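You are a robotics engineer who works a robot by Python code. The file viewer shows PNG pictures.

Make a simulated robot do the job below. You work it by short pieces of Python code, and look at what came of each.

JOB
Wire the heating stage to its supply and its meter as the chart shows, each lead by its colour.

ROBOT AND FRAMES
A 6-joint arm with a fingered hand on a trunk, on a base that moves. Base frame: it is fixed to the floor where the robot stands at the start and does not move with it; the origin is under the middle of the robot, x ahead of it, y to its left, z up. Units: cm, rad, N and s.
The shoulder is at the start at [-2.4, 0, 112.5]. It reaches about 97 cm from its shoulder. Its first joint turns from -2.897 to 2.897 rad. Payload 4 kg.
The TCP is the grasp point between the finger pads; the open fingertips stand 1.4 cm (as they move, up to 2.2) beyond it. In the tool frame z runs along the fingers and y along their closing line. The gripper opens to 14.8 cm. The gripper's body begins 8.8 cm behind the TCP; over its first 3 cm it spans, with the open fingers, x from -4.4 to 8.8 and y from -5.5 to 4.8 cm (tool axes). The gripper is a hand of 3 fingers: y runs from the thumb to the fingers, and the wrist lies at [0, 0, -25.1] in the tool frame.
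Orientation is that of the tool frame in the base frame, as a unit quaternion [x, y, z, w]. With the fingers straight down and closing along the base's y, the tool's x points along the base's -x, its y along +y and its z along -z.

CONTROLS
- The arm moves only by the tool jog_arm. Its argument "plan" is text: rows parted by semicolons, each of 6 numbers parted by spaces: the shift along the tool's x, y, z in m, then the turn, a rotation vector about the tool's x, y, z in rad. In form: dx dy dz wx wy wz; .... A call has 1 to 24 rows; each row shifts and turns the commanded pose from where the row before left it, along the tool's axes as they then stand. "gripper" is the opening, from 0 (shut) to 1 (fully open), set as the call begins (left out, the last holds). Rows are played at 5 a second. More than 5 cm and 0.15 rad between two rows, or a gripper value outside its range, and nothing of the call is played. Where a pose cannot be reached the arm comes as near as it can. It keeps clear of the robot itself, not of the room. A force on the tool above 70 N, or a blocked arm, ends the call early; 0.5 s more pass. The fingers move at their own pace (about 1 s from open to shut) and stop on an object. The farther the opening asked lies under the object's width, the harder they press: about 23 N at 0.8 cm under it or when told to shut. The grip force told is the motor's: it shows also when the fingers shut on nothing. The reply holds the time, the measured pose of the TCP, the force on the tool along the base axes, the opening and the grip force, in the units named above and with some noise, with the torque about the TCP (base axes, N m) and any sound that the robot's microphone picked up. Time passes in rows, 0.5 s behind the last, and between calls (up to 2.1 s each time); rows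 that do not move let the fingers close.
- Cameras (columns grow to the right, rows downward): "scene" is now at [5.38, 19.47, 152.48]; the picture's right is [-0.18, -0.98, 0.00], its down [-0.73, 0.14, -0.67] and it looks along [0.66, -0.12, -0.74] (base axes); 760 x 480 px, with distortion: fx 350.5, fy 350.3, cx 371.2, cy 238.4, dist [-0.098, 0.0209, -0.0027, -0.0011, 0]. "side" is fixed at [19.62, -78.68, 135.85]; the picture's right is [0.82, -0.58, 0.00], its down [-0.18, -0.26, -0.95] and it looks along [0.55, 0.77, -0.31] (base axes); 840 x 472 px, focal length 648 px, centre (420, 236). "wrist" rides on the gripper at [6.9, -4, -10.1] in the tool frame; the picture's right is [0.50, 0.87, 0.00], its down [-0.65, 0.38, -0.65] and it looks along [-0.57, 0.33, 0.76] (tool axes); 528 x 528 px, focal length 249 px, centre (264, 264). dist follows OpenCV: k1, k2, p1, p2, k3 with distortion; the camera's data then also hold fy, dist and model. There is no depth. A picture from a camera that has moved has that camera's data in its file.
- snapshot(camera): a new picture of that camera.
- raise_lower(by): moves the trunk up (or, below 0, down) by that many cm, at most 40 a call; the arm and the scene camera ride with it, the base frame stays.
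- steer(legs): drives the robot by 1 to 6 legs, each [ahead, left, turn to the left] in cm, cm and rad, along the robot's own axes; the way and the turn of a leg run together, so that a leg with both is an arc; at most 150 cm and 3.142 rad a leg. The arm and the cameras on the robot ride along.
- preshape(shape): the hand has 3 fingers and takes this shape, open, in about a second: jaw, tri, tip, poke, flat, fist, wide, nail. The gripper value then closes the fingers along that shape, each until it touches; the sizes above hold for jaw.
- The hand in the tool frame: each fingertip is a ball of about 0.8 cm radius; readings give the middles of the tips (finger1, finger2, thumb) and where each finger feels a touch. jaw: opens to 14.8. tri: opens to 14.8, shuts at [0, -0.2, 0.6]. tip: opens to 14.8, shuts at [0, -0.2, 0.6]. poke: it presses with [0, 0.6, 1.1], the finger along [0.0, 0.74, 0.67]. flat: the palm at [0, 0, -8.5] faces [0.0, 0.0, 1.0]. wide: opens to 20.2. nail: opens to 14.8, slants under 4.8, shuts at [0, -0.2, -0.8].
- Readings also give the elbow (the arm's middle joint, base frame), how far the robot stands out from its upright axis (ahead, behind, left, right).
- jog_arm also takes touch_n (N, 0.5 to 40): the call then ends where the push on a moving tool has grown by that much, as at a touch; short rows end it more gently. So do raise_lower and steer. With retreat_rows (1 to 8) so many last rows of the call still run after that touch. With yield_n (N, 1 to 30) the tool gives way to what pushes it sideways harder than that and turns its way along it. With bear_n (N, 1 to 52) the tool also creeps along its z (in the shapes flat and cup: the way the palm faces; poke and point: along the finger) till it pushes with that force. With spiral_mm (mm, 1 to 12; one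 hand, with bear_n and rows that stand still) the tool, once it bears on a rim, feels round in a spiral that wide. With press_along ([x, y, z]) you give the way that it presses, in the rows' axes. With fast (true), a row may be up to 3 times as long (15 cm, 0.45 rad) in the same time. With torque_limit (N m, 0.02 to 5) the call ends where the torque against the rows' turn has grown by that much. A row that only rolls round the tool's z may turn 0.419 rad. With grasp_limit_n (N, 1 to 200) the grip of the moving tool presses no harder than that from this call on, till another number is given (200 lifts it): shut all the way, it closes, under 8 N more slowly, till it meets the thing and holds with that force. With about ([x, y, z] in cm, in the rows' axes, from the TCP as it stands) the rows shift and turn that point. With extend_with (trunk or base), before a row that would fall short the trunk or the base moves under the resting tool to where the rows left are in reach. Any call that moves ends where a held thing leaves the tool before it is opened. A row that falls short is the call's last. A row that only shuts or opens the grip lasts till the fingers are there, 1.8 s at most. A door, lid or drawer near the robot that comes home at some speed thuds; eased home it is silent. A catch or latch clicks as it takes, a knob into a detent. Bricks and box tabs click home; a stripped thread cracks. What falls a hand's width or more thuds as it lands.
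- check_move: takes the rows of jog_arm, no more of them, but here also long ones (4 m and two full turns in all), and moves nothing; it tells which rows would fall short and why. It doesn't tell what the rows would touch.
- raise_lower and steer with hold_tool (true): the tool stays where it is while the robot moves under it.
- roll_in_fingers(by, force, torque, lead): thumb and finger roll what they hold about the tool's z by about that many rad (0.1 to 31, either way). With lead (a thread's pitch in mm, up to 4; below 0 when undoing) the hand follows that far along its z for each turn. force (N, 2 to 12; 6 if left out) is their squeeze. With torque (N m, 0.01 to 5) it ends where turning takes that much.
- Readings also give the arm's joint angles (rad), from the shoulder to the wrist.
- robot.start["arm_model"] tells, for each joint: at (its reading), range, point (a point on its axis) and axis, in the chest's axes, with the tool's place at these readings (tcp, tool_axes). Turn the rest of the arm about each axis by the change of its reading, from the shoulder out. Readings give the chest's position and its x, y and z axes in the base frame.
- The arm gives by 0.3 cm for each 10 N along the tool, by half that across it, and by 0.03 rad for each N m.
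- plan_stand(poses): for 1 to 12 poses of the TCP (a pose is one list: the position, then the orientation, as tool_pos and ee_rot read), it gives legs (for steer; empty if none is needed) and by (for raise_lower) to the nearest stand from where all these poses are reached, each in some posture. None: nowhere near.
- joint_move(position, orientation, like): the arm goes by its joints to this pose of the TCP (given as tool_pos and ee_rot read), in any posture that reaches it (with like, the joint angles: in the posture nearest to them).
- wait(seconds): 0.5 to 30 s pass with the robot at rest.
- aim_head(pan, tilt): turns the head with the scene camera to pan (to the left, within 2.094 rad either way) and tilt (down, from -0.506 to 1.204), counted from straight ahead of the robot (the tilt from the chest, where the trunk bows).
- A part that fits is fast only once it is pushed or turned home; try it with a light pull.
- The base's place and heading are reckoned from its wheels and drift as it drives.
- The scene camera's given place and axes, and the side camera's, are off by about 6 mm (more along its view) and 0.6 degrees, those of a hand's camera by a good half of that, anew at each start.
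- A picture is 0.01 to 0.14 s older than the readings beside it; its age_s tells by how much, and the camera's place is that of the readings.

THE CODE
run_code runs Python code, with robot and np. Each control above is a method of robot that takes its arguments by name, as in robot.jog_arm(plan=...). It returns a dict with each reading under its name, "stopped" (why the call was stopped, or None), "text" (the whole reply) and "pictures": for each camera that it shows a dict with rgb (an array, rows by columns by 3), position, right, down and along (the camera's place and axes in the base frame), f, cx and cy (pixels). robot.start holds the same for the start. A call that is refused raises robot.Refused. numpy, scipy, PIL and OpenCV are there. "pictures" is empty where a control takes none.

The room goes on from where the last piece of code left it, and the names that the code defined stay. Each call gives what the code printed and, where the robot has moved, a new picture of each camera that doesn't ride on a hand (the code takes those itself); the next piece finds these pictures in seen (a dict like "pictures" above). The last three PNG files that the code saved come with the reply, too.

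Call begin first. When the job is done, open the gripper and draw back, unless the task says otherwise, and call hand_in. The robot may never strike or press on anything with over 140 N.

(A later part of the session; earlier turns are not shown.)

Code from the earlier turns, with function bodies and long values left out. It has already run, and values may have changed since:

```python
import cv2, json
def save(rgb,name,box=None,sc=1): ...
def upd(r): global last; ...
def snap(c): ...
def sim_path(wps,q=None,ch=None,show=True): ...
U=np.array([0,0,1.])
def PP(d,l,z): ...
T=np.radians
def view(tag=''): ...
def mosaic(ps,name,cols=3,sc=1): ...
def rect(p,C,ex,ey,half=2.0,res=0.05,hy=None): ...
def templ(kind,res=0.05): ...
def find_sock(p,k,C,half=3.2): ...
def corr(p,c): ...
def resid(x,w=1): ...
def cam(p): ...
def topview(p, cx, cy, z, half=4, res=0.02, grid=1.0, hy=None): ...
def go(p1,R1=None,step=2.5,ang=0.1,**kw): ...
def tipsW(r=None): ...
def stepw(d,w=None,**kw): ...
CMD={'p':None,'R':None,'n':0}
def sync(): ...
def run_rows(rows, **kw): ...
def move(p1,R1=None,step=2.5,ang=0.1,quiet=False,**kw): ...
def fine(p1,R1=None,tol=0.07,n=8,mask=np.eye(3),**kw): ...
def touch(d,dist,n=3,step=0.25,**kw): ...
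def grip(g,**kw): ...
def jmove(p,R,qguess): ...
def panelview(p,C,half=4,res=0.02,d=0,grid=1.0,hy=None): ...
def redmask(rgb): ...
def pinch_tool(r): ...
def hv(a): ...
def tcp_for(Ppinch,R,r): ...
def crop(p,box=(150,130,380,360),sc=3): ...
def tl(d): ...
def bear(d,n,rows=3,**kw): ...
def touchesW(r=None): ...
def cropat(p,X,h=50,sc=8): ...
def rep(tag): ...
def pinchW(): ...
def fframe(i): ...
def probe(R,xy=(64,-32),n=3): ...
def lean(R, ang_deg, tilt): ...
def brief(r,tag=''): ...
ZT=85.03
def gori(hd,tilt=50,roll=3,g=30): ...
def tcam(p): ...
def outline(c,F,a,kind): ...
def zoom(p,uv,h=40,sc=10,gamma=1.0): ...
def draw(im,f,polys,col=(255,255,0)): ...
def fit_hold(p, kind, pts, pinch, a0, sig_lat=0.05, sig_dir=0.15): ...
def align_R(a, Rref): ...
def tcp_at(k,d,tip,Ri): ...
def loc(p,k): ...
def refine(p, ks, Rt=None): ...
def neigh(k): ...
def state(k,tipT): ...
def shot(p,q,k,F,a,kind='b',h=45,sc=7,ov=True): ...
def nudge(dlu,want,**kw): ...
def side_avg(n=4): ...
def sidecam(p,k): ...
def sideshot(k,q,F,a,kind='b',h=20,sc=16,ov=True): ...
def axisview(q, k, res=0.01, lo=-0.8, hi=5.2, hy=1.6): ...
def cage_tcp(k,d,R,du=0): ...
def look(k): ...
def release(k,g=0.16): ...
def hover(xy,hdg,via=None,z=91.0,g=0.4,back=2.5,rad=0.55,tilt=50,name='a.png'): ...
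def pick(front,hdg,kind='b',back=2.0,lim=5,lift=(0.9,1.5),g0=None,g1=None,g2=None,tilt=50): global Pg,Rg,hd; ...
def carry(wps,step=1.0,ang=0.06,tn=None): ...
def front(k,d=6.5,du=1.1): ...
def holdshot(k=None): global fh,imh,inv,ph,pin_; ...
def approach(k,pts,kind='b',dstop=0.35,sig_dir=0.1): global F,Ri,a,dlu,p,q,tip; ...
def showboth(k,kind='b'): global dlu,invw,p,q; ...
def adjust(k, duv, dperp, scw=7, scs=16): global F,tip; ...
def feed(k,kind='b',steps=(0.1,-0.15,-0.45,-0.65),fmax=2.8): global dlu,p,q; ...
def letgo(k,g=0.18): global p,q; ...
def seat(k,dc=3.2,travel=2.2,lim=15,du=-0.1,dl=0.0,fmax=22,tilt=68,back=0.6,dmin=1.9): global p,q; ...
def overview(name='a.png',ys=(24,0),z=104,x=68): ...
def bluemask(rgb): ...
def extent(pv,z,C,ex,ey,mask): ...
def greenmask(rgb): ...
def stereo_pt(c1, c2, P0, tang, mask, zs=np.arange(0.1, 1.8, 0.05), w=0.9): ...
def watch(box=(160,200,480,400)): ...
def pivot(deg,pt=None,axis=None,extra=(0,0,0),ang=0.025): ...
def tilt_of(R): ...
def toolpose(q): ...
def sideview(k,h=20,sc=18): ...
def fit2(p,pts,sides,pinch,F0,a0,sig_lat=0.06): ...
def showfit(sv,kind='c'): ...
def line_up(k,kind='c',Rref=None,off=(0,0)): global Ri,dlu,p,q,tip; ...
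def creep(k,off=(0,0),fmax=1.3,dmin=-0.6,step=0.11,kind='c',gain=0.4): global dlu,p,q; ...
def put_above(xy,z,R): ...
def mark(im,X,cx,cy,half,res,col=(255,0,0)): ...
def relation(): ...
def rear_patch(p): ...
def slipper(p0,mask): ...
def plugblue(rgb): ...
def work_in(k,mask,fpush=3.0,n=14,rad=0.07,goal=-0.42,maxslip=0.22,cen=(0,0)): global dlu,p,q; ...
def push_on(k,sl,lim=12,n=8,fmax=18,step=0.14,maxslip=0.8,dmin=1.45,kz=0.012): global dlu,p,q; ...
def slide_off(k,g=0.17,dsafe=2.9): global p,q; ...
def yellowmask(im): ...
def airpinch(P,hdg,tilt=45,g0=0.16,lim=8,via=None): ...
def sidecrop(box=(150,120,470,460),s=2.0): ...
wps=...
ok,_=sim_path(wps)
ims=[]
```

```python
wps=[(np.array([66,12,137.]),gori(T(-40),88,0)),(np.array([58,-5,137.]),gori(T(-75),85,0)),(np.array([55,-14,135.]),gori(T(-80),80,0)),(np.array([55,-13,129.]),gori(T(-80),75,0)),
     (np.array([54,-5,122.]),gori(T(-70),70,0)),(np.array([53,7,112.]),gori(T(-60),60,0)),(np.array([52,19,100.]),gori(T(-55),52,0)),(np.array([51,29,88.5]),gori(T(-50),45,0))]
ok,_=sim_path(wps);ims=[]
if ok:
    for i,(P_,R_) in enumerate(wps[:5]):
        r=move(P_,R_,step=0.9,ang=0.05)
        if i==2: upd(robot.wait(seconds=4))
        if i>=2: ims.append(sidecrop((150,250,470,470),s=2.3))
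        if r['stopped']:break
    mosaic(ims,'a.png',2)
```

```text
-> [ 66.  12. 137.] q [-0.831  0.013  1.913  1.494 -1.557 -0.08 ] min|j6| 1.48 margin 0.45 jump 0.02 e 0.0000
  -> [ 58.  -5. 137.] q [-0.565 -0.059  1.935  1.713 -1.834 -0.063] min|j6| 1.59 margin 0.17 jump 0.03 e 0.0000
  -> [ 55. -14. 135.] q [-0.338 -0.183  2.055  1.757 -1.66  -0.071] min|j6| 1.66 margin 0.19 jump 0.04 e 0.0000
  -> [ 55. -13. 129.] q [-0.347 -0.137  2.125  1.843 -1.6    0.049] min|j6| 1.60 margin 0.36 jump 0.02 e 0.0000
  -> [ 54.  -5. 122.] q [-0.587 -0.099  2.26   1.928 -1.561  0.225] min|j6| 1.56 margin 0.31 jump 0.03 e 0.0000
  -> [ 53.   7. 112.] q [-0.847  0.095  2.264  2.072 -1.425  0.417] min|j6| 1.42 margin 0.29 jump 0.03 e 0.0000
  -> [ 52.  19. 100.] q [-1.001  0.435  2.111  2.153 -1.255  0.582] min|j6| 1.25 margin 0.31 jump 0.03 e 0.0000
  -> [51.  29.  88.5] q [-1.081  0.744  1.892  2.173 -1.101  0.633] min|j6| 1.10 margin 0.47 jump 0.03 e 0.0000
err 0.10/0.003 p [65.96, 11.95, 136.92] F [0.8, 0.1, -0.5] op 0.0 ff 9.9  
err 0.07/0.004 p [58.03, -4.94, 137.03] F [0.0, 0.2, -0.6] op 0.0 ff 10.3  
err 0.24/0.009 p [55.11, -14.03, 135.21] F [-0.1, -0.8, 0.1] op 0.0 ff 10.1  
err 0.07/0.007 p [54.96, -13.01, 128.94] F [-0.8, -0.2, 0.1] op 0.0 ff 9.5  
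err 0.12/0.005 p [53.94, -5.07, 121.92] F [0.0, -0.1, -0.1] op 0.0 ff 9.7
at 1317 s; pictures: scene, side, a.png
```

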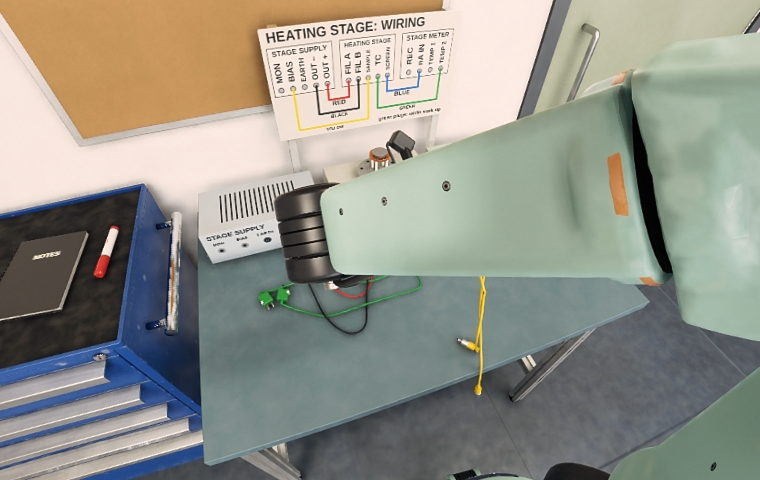

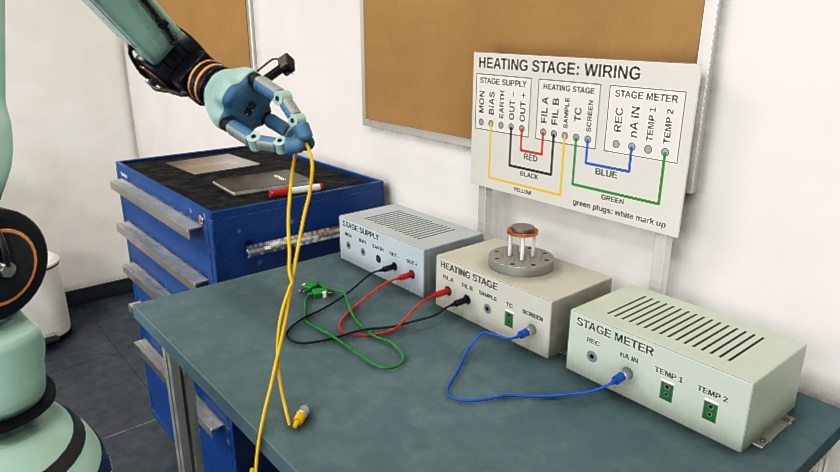

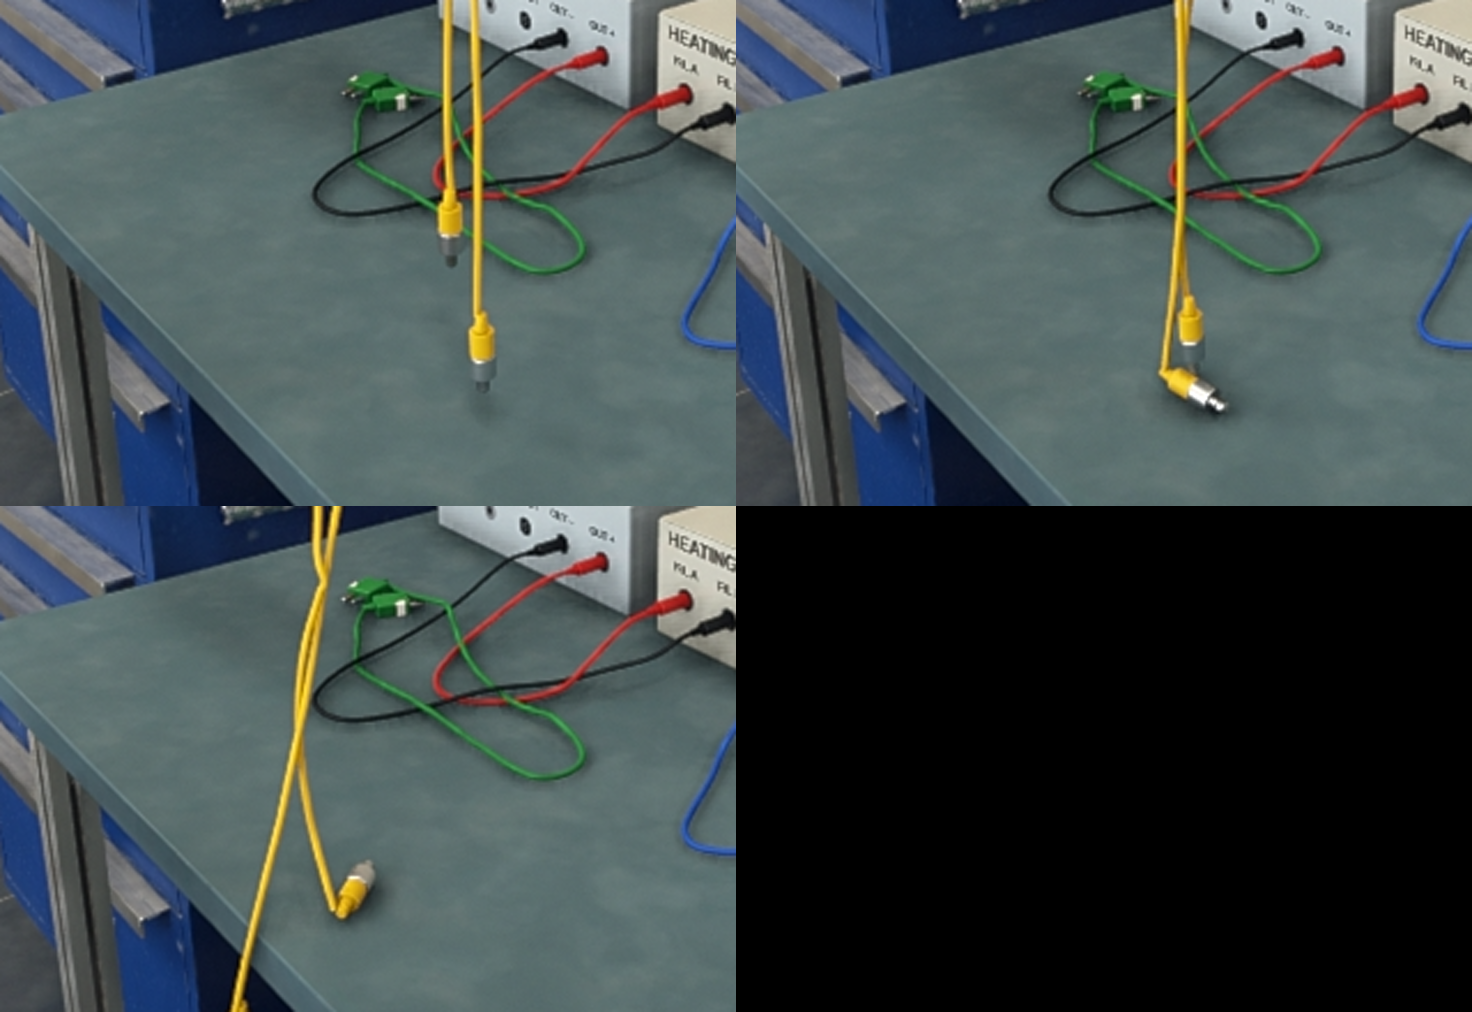

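```python
wps=[(np.array([50,-10,130.]),gori(T(-85),70,0)),(np.array([52,-12,137.]),gori(T(-85),72,0)),(np.array([61,-24,137.]),gori(T(-80),80,0))]
ok,_=sim_path(wps);ims=[]
if ok:
    for i,(P_,R_) in enumerate(wps):
        r=move(P_,R_,step=0.8,ang=0.05,**({'touch_n':3} if i<2 else {}))
        ims.append(sidecrop((200,250,520,470),s=2.0))
        if r['stopped']:break
    upd(robot.wait(seconds=4))
    mosaic(ims,'a.png',2)
```

```text
-> [ 50. -10. 130.] q [-0.467 -0.21   2.112  2.002 -1.756  0.046] min|j6| 1.59 margin 0.25 jump 0.03 e 0.0000
  -> [ 52. -12. 137.] q [-0.399 -0.224  1.939  1.914 -1.782 -0.162] min|j6| 1.76 margin 0.23 jump 0.04 e 0.0000
  -> [ 61. -24. 137.] q [-0.008 -0.09   1.885  1.678 -1.356 -0.193] min|j6| 1.36 margin 0.27 jump 0.04 e 0.0000
err 0.26/0.001 p [49.75, -9.97, 129.94] F [-0.9, 0.3, -0.5] op 0.0 ff 10.5  
err 0.13/0.005 p [52.02, -12.12, 136.97] F [-0.2, -0.3, -0.2] op 0.0 ff 9.6  
err 0.14/0.007 p [60.92, -24.0, 137.11] F [0.0, -0.4, -0.3] op 0.0 ff 9.8
at 1336 s; pictures: scene, side, a.png
```

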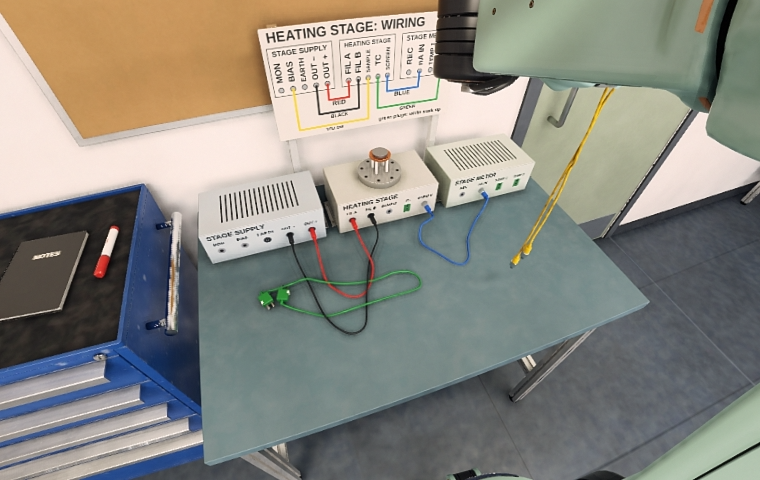

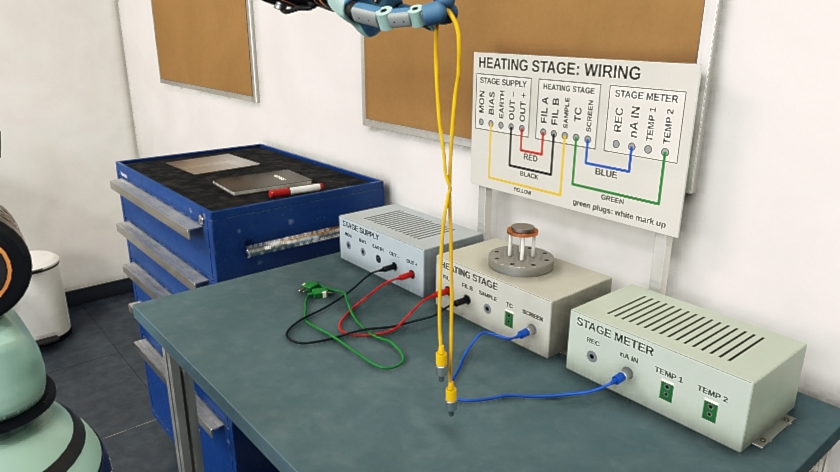

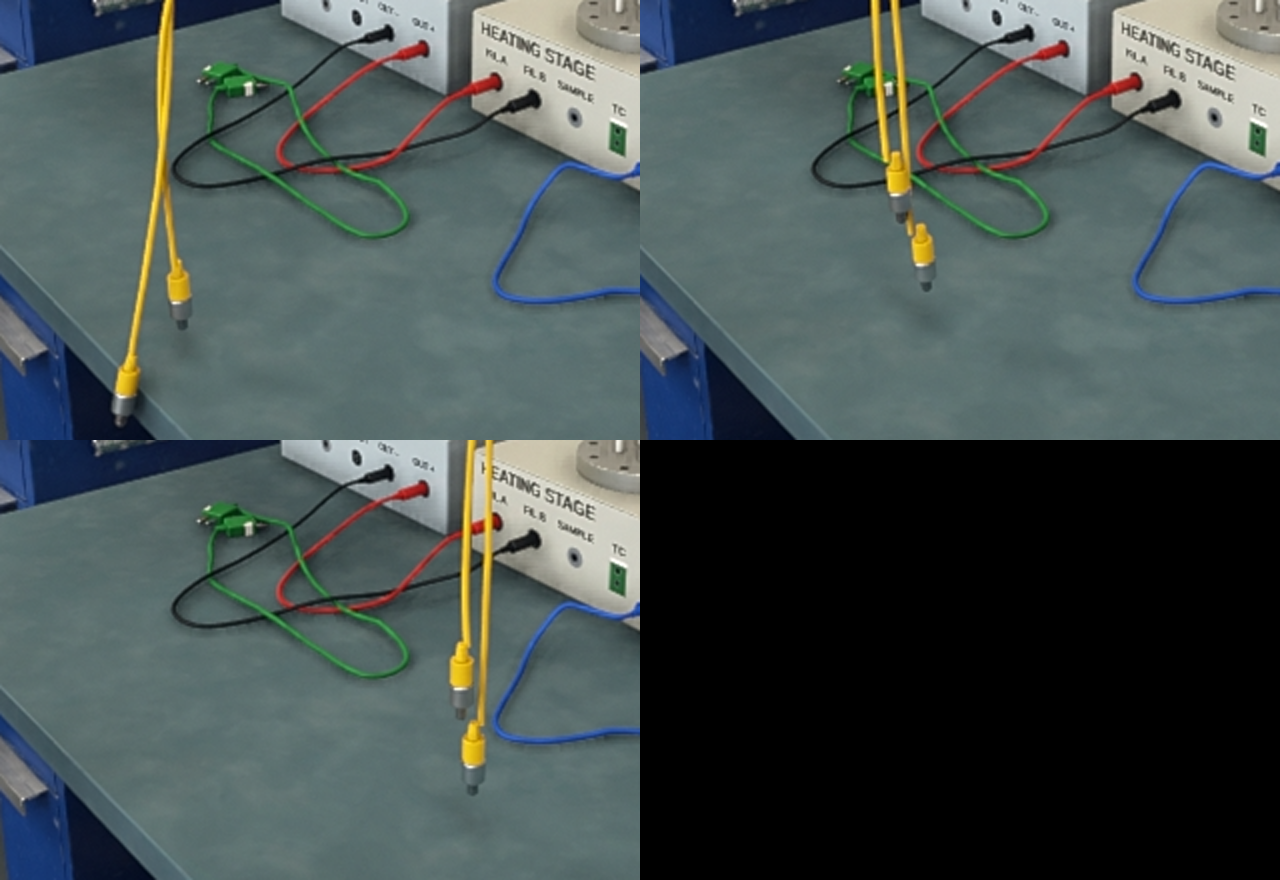

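```python
wps=[(np.array([61,-23,133.]),gori(T(-80),78,0)),(np.array([61,-13,129.]),gori(T(-75),75,0)),(np.array([60,-1,124.]),gori(T(-70),70,0)),(np.array([58,10,116.]),gori(T(-60),62,0)),(np.array([55,18,106.]),gori(T(-55),55,0)),(np.array([52,24,96.]),gori(T(-50),50,0)),(np.array([50,27,88.]),gori(T(-50),45,0))]
ok,_=sim_path(wps,show=False);ims=[]
if ok:
    for i,(P_,R_) in enumerate(wps[:5]):
        r=move(P_,R_,step=0.8,ang=0.05,quiet=True)
        if i>0: ims.append(sidecrop((200,250,520,470),s=2.0))
        if r['stopped']:break
    mosaic(ims,'a.png',2)
```

```text
at 1356 s; pictures: scene, side, a.png
```

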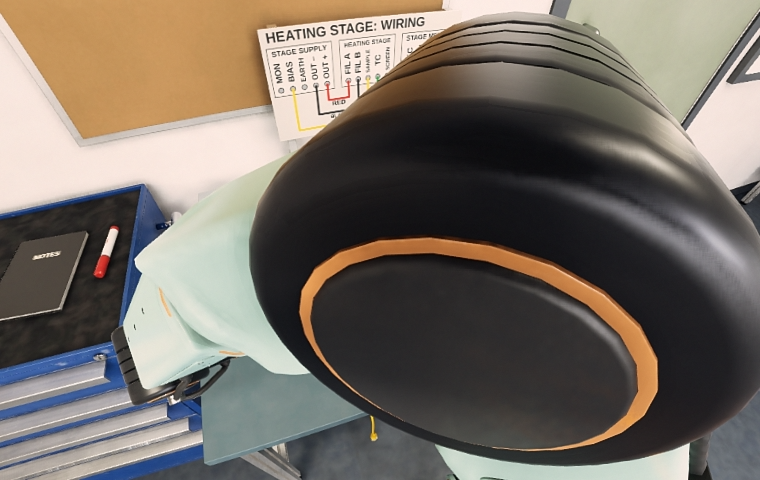

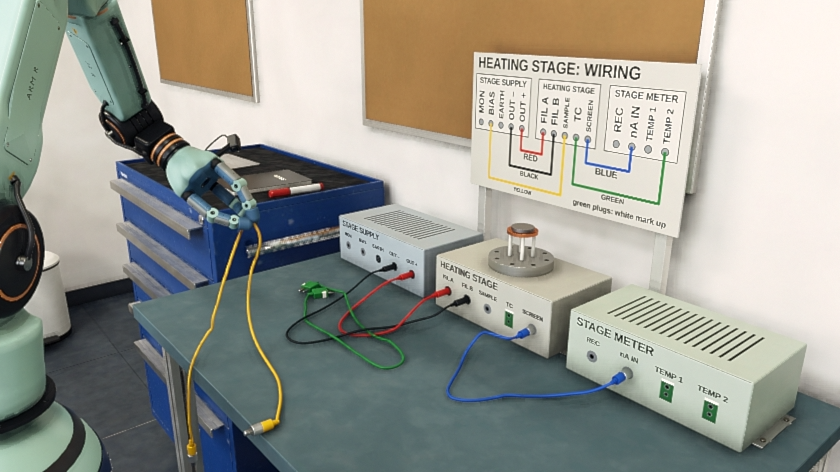

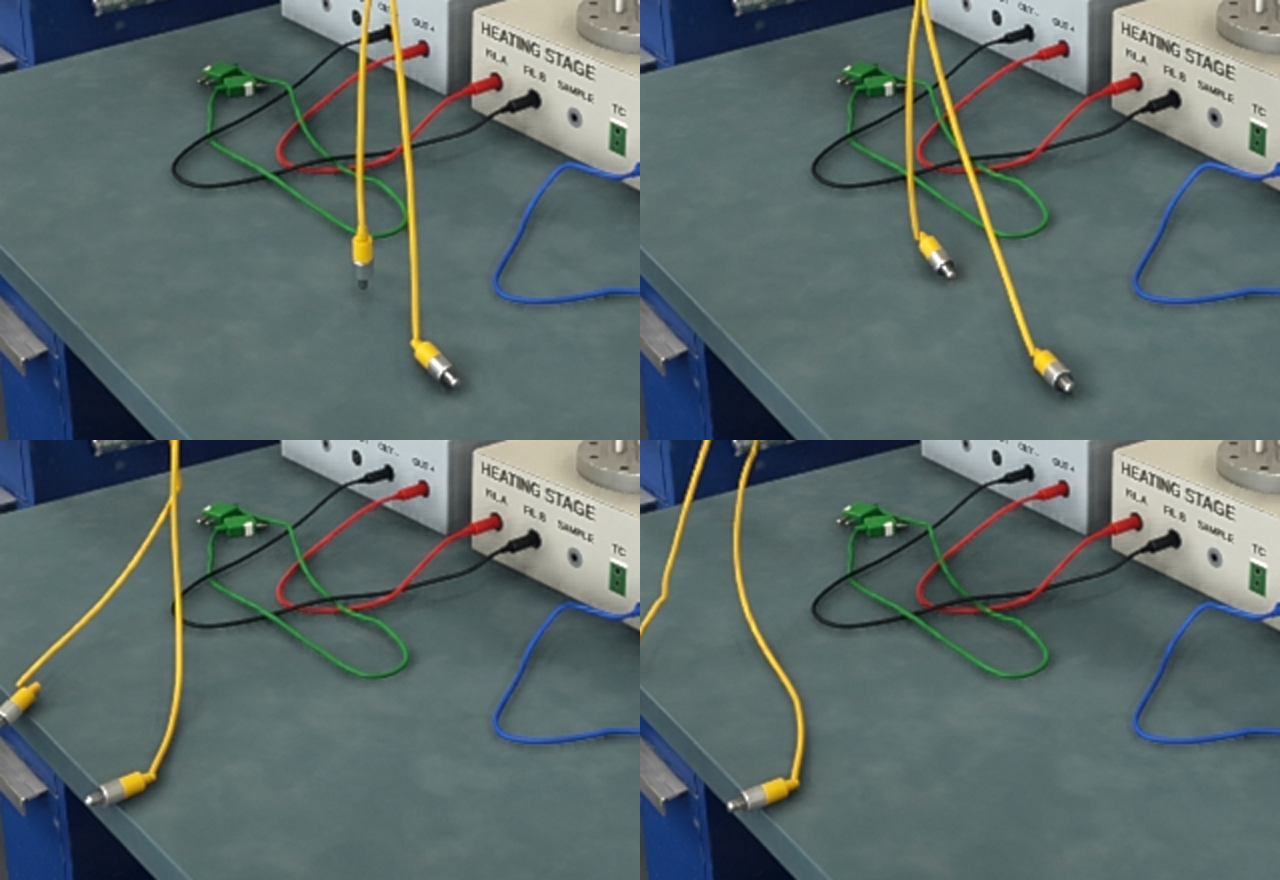

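```python
Rl=gori(T(-55),70,0)
wpsA=[(np.array([50,10,120.]),gori(T(-70),65,0)),(np.array([50,5,130.]),gori(T(-80),68,0)),(np.array([53,0,138.]),gori(T(-80),70,0)),(np.array([60,-20,138.]),gori(T(-65),70,0)),(np.array([63,-35,137.]),Rl)]
wpsB=[(np.array([63,-34,133.]),Rl),(np.array([63,-24,129.]),Rl),(np.array([62,-12,125.]),Rl),(np.array([61,0,121.]),Rl),(np.array([59,10,115.]),Rl),(np.array([56,18,106.]),Rl),(np.array([53,23,97.]),Rl),(np.array([51,25,89.]),gori(T(-55),62,0))]
ok,_=sim_path(wpsA+wpsB);ims=[]
if ok:
    for i,(P_,R_) in enumerate(wpsA):
        r=move(P_,R_,step=0.9,ang=0.05,quiet=True,**({'touch_n':3} if i<3 else {}))
        if r['stopped']:break
    upd(robot.wait(seconds=5))
```

```text
-> [ 50.  10. 120.] q [-0.958  0.095  2.058  2.209 -1.772  0.372] min|j6| 1.39 margin 0.24 jump 0.04 e 0.0000
  -> [ 50.   5. 130.] q [-0.848 -0.018  1.907  2.155 -1.993  0.18 ] min|j6| 1.80 margin 0.01 jump 0.03 e 0.0000
  -> [ 53.   0. 138.] q [-0.717 -0.089  1.765  1.982 -2.001 -0.107] min|j6| 2.00 margin 0.00 jump 0.04 e 0.0000
  -> [ 60. -20. 138.] q [-0.047 -0.29   1.942  1.854 -1.137 -0.443] min|j6| 1.14 margin 0.05 jump 0.07 e 0.0000
  -> [ 63. -35. 137.] q [ 0.524 -0.189  1.887  1.958 -0.418 -0.717] min|j6| 0.42 margin 0.62 jump 0.07 e 0.0000
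  -> [ 63. -34. 133.] q [ 0.488 -0.182  1.994  1.695 -0.424 -0.422] min|j6| 0.42 margin 0.57 jump 0.10 e 0.0000
  -> [ 63. -24. 129.] q [ 0.166 -0.236  2.159  1.587 -0.725 -0.183] min|j6| 0.46 margin 0.41 jump 0.04 e 0.0000
  -> [ 62. -12. 125.] q [-0.255 -0.198  2.249  1.647 -1.105 -0.002] min|j6| 0.77 margin 0.32 jump 0.05 e 0.0000
  -> [ 61.   0. 121.] q [-0.613 -0.022  2.204  1.777 -1.391  0.179] min|j6| 1.14 margin 0.31 jump 0.04 e 0.0000
  -> [ 59.  10. 115.] q [-0.841  0.215  2.121  1.9   -1.52   0.373] min|j6| 1.41 margin 0.37 jump 0.03 e 0.0000
  -> [ 56.  18. 106.] q [-0.991  0.499  2.018  2.006 -1.544  0.578] min|j6| 1.52 margin 0.45 jump 0.03 e 0.0000
  -> [53. 23. 97.] q [-1.079  0.754  1.901  2.076 -1.524  0.721] min|j6| 1.52 margin 0.47 jump 0.03 e 0.0000
  -> [51. 25. 89.] q [-1.097  0.872  1.858  2.124 -1.359  0.786] min|j6| 1.36 margin 0.51 jump 0.03 e 0.0000
at 1356 s; pictures: none, as the robot has not moved
```

```python
wpsA=[(np.array([52,10,120.]),gori(T(-60),60,0)),(np.array([53,5,130.]),gori(T(-65),58,0)),(np.array([56,0,138.]),gori(T(-65),60,0)),(np.array([62,-20,138.]),gori(T(-62),68,0)),(np.array([63,-35,137.]),Rl)]
ok,_=sim_path(wpsA);ims=[]
if ok:
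    for i,(P_,R_) in enumerate(wpsA):
        r=move(P_,R_,step=0.9,ang=0.05,quiet=True,**({'touch_n':3} if i<3 else {}))
        if r['stopped']:break
    upd(robot.wait(seconds=5))
```

```text
-> [ 52.  10. 120.] q [-0.947  0.002  2.111  2.142 -1.618  0.245] min|j6| 1.38 margin 0.39 jump 0.03 e 0.0000
  -> [ 53.   5. 130.] q [-0.831 -0.148  1.935  2.135 -1.744 -0.037] min|j6| 1.63 margin 0.26 jump 0.04 e 0.0000
  -> [ 56.   0. 138.] q [-0.687 -0.197  1.762  2.041 -1.74  -0.31 ] min|j6| 1.74 margin 0.26 jump 0.04 e 0.0000
  -> [ 62. -20. 138.] q [-0.017 -0.265  1.894  1.904 -1.065 -0.513] min|j6| 1.06 margin 0.31 jump 0.05 e 0.0000
  -> [ 63. -35. 137.] q [ 0.524 -0.189  1.887  1.958 -0.418 -0.717] min|j6| 0.42 margin 0.65 jump 0.06 e 0.0000
at 1388 s; pictures: scene, side
```

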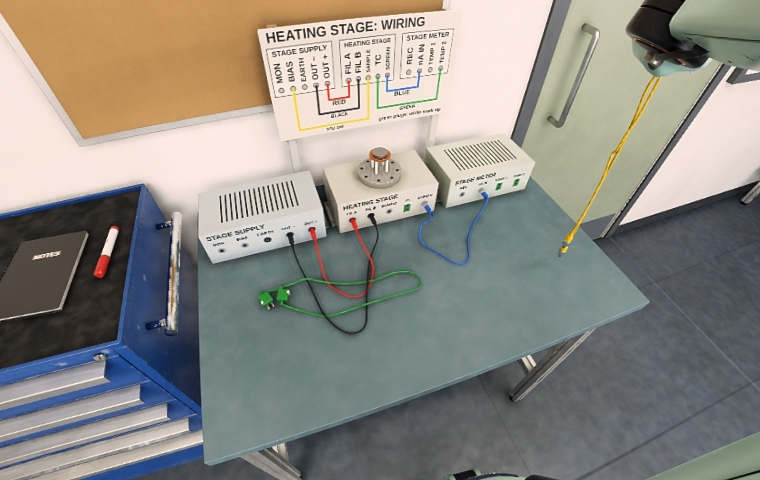

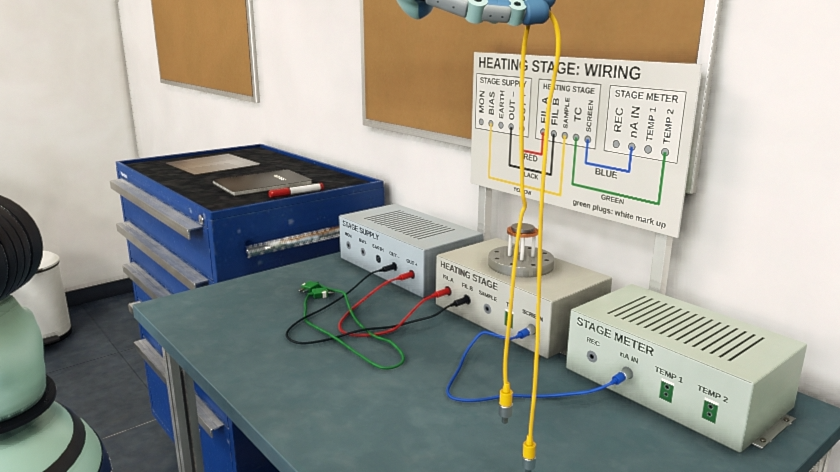

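```python
wpsB=[(np.array([62,-34,131.5]),Rl),(np.array([62,-28,127.5]),Rl),(np.array([61.5,-14,124.5]),Rl),(np.array([61,-2,119.]),Rl),(np.array([59,8,111.]),Rl)]
ok,_=sim_path(wpsB,show=False);ims=[]
if ok:
    for i,(P_,R_) in enumerate(wpsB):
        r=move(P_,R_,step=0.8,ang=0.05,quiet=True)
        if i>0: ims.append(sidecrop((260,280,600,472),s=2.0))
        if r['stopped']:break
    mosaic(ims,'a.png',2)
```

```text
at 1407 s; pictures: scene, side, a.png
```

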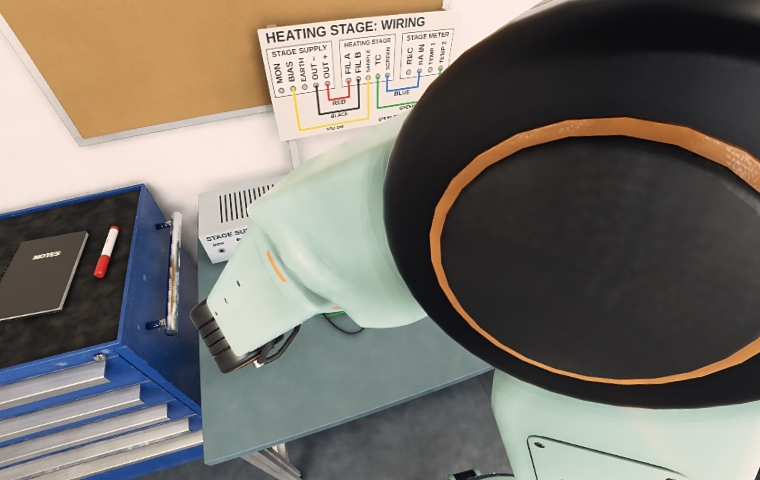

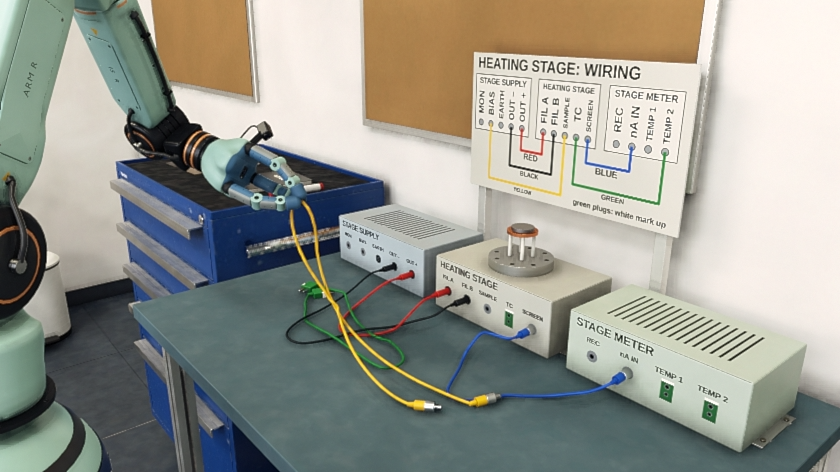

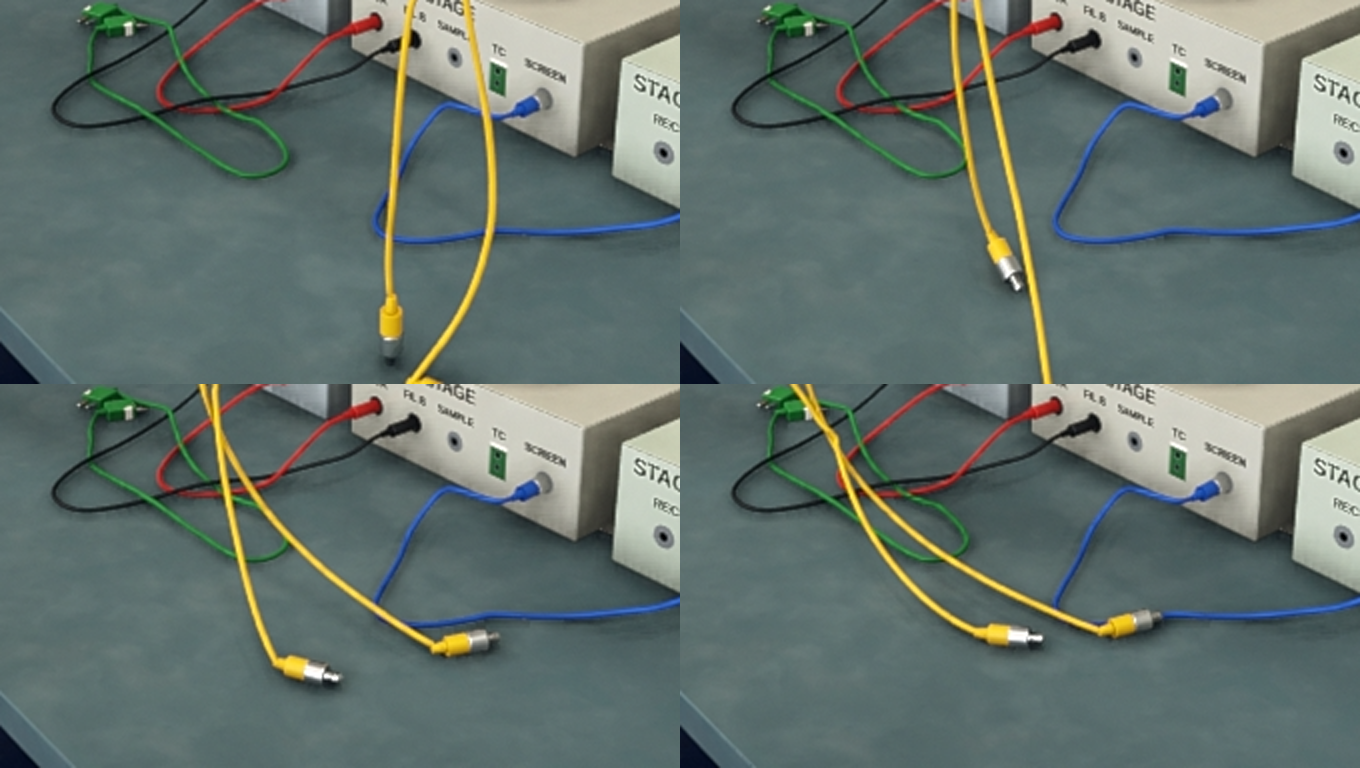

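```python
wpsB=[(np.array([52,16,104.]),gori(T(-55),66,0)),(np.array([48,24,96.]),gori(T(-55),58,0)),(np.array([47,29,89.5]),gori(T(-55),50,0))]
ok,_=sim_path(wpsB,show=False);ims=[]
if ok:
    for i,(P_,R_) in enumerate(wpsB):
        r=move(P_,R_,step=0.8,ang=0.05,quiet=True)
        ims.append(sidecrop((170,270,530,452),s=2.0))
        if r['stopped']:break
    mosaic(ims,'a.png',2)
```

```text
at 1416 s; pictures: scene, side, a.png
```

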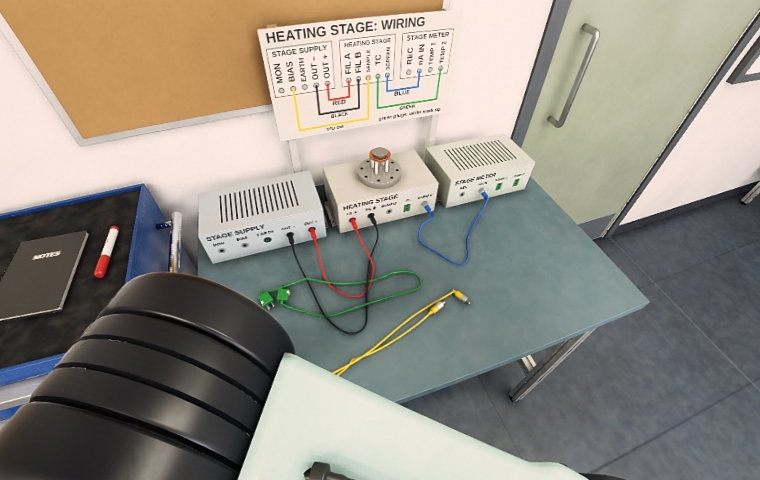

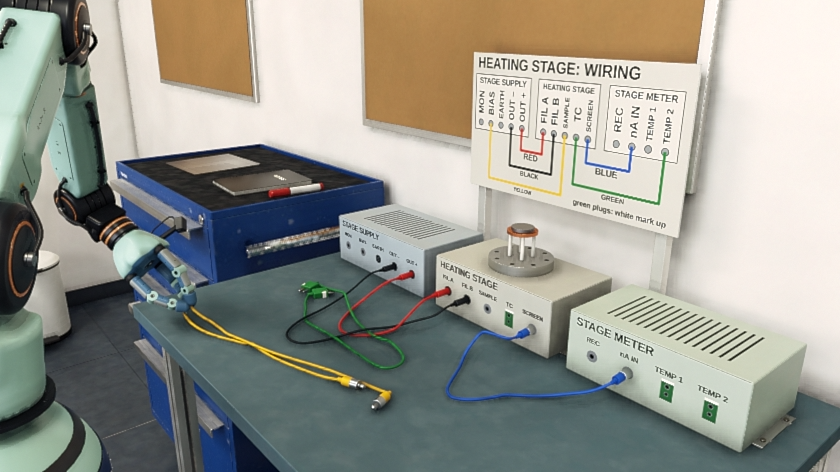

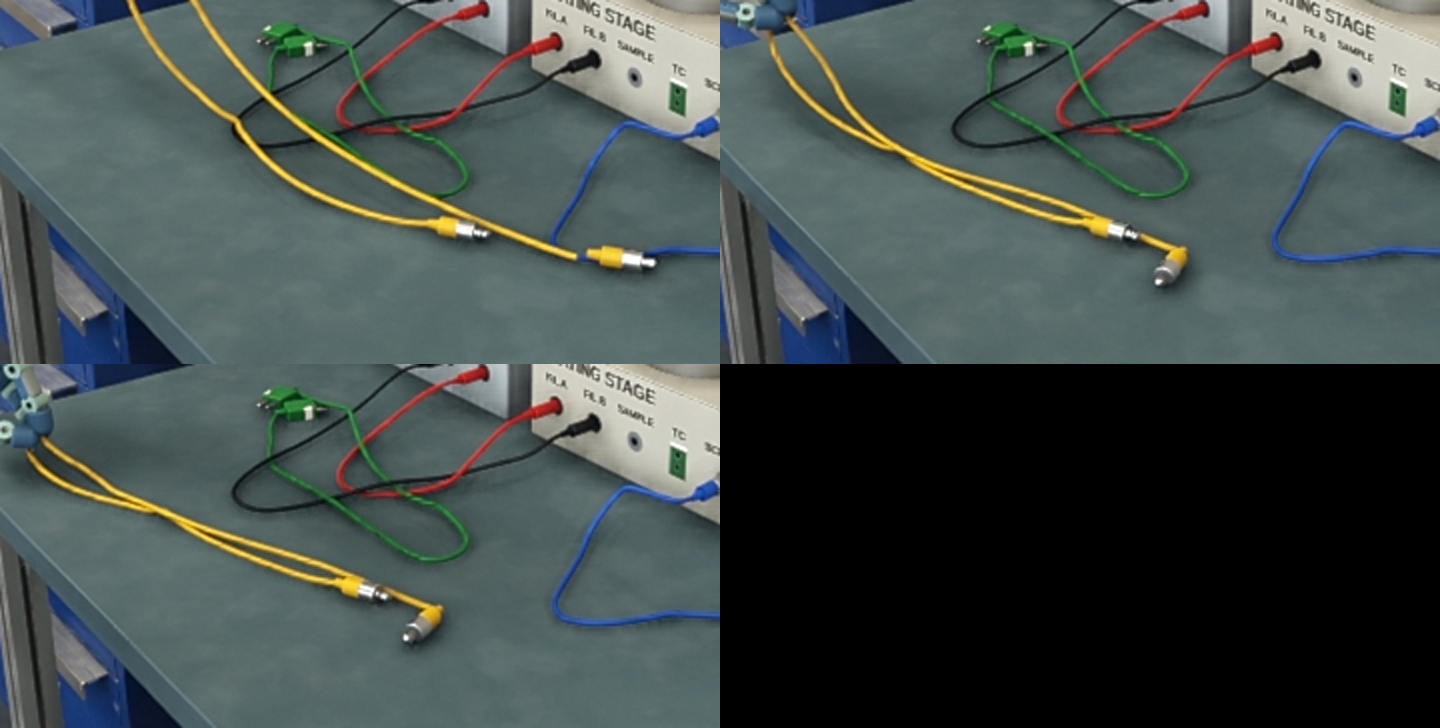

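```python
R2=gori(T(-48),46,0)
wpsB=[(np.array([47,34,88.5]),R2),(np.array([47,35,87.2]),R2)]
ok,_=sim_path(wpsB)
if ok:
    for i,(P_,R_) in enumerate(wpsB):
        r=move(P_,R_,step=0.7,ang=0.05,touch_n=4,quiet=True)
    grip(0.3,grasp_limit_n=200);sync()
    move(CMD['p']+U*5,step=0.8,quiet=True)
    wps=[(np.array([55,28,98.]),gori(T(-45),48,2)),(np.array([66,17,98.]),gori(T(-30),48,2))]
    ok,_=sim_path(wps)
    if ok:
        for P_,R_ in wps: move(P_,R_,gripper=0.9,quiet=True)
        p=view('ov');c0=cam(p)
        save(topview(c0,66,12,ZT+0.5,20,0.04,2),'a.png')
```

```text
-> [47.  34.  88.5] q [-1.206  0.803  1.795  2.245 -1.18   0.629] min|j6| 1.18 margin 0.60 jump 0.02 e 0.0000
  -> [47.  35.  87.2] q [-1.21   0.846  1.751  2.248 -1.182  0.63 ] min|j6| 1.18 margin 0.61 jump 0.02 e 0.0000
grip p [47.0, 35.02, 87.47] F [0.6, 0.8, 5.3] op 4.56 ff 0.1  {'mean force': [0.22, -0.36, 2.38], 'touch': [None, None, [-0.49, -3.12, 1.37]]}
   tips [[2.72, 1.48, 0.6], [-2.46, 1.5, 0.45], [0.07, -2.83, 0.48]]
  -> [55. 28. 98.] q [-1.051  0.542  1.932  2.103 -1.177  0.485] min|j6| 1.18 margin 0.60 jump 0.02 e 0.0000
  -> [66. 17. 98.] q [-0.687  0.404  2.146  1.615 -0.834  0.421] min|j6| 0.83 margin 0.42 jump 0.05 e 0.0000
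at 1427 s; pictures: scene, side, a.png
```

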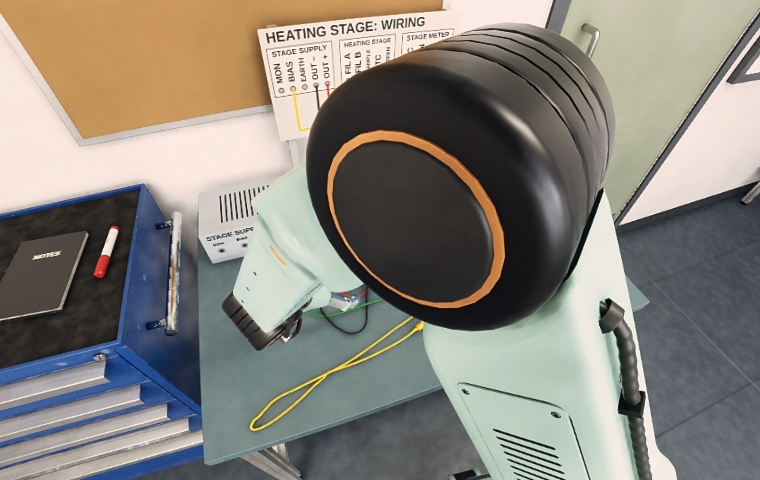

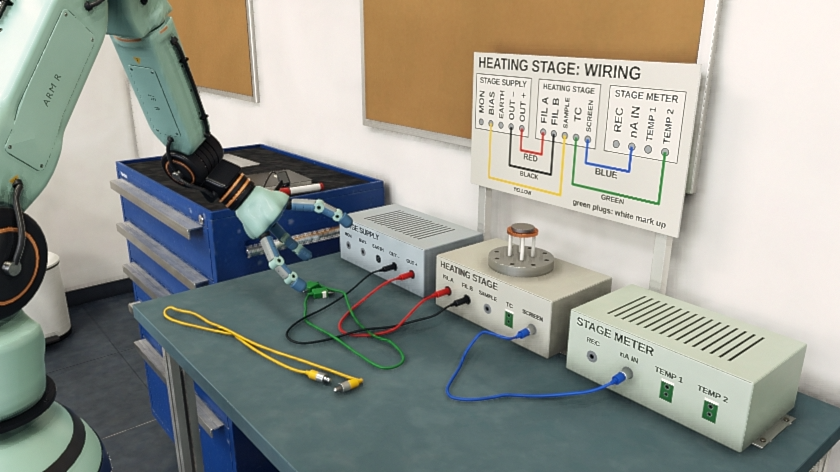

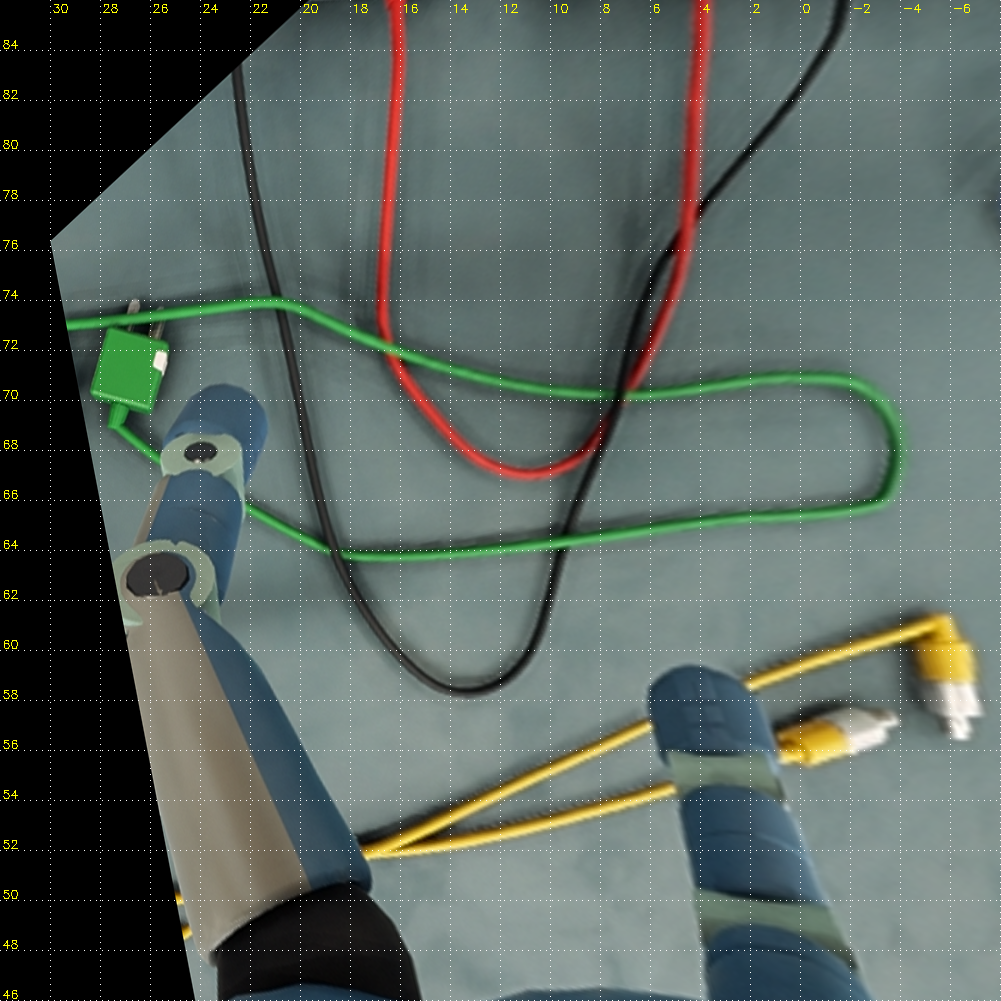

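```python
ca=hover((66,1),-85,z=93,back=0,rad=0.6,g=0.7,tilt=42,via=[(np.array([66,8,98.]),gori(T(-60),45,2))])
if ca is not None:
    move(CMD['p']+np.array([-6.,0,0]),quiet=True);cb=cam(view('st'))
    mosaic([topview(ca,66,2,ZT+0.6,10,0.028,2),topview(cb,66,2,ZT+0.6,10,0.028,2)],'a.png',2)
    for nm,xy,t,m in [('G',(64.6,7),98,greenmask),('G',(64.9,5),98,greenmask),('G',(65.2,3),98,greenmask),('G',(65.4,0),95,greenmask),('G',(65.7,-2),100,greenmask),('G1',(70.4,4),97,greenmask),('G1',(70.8,1.5),95,greenmask),('G1',(70.9,-1),90,greenmask)]:
        print(nm,xy,stereo_pt(ca,cb,xy,T(t),m,w=1.0,zs=np.arange(0.1,2.8,0.05)))
```

```text
-> [66.  8. 98.] q [-0.541  0.442  1.999  2.007 -0.982  0.367] min|j6| 0.85 margin 0.43 jump 0.05 e 0.0000
  -> [66.  1. 97.] q [-0.371  0.505  1.855  2.246 -1.08   0.396] min|j6| 0.99 margin 0.58 jump 0.03 e 0.0000
  -> [66.  1. 93.] q [-0.367  0.585  1.858  2.207 -1.028  0.47 ] min|j6| 1.03 margin 0.63 jump 0.03 e 0.0000
 p [65.8, 1.02, 92.75] F [0.2, 0.0, -0.2] op 10.23 ff 0.1  
G (64.6, 7) None
G (64.9, 5) None
G (65.2, 3) None
G (65.4, 0) (array([65.575,  0.015,  0.45 ]), np.float64(0.7871436030541372))
G (65.7, -2) (array([65.755, -1.99 ,  0.5  ]), np.float64(0.7794301034598752))
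G1 (70.4, 4) None
G1 (70.8, 1.5) (array([70.882,  1.507,  1.4  ]), np.float64(0.702852074275011))
G1 (70.9, -1) (array([70.952, -1.   ,  0.95 ]), np.float64(0.9885631998361818))
at 1433 s; pictures: scene, side, a.png
```

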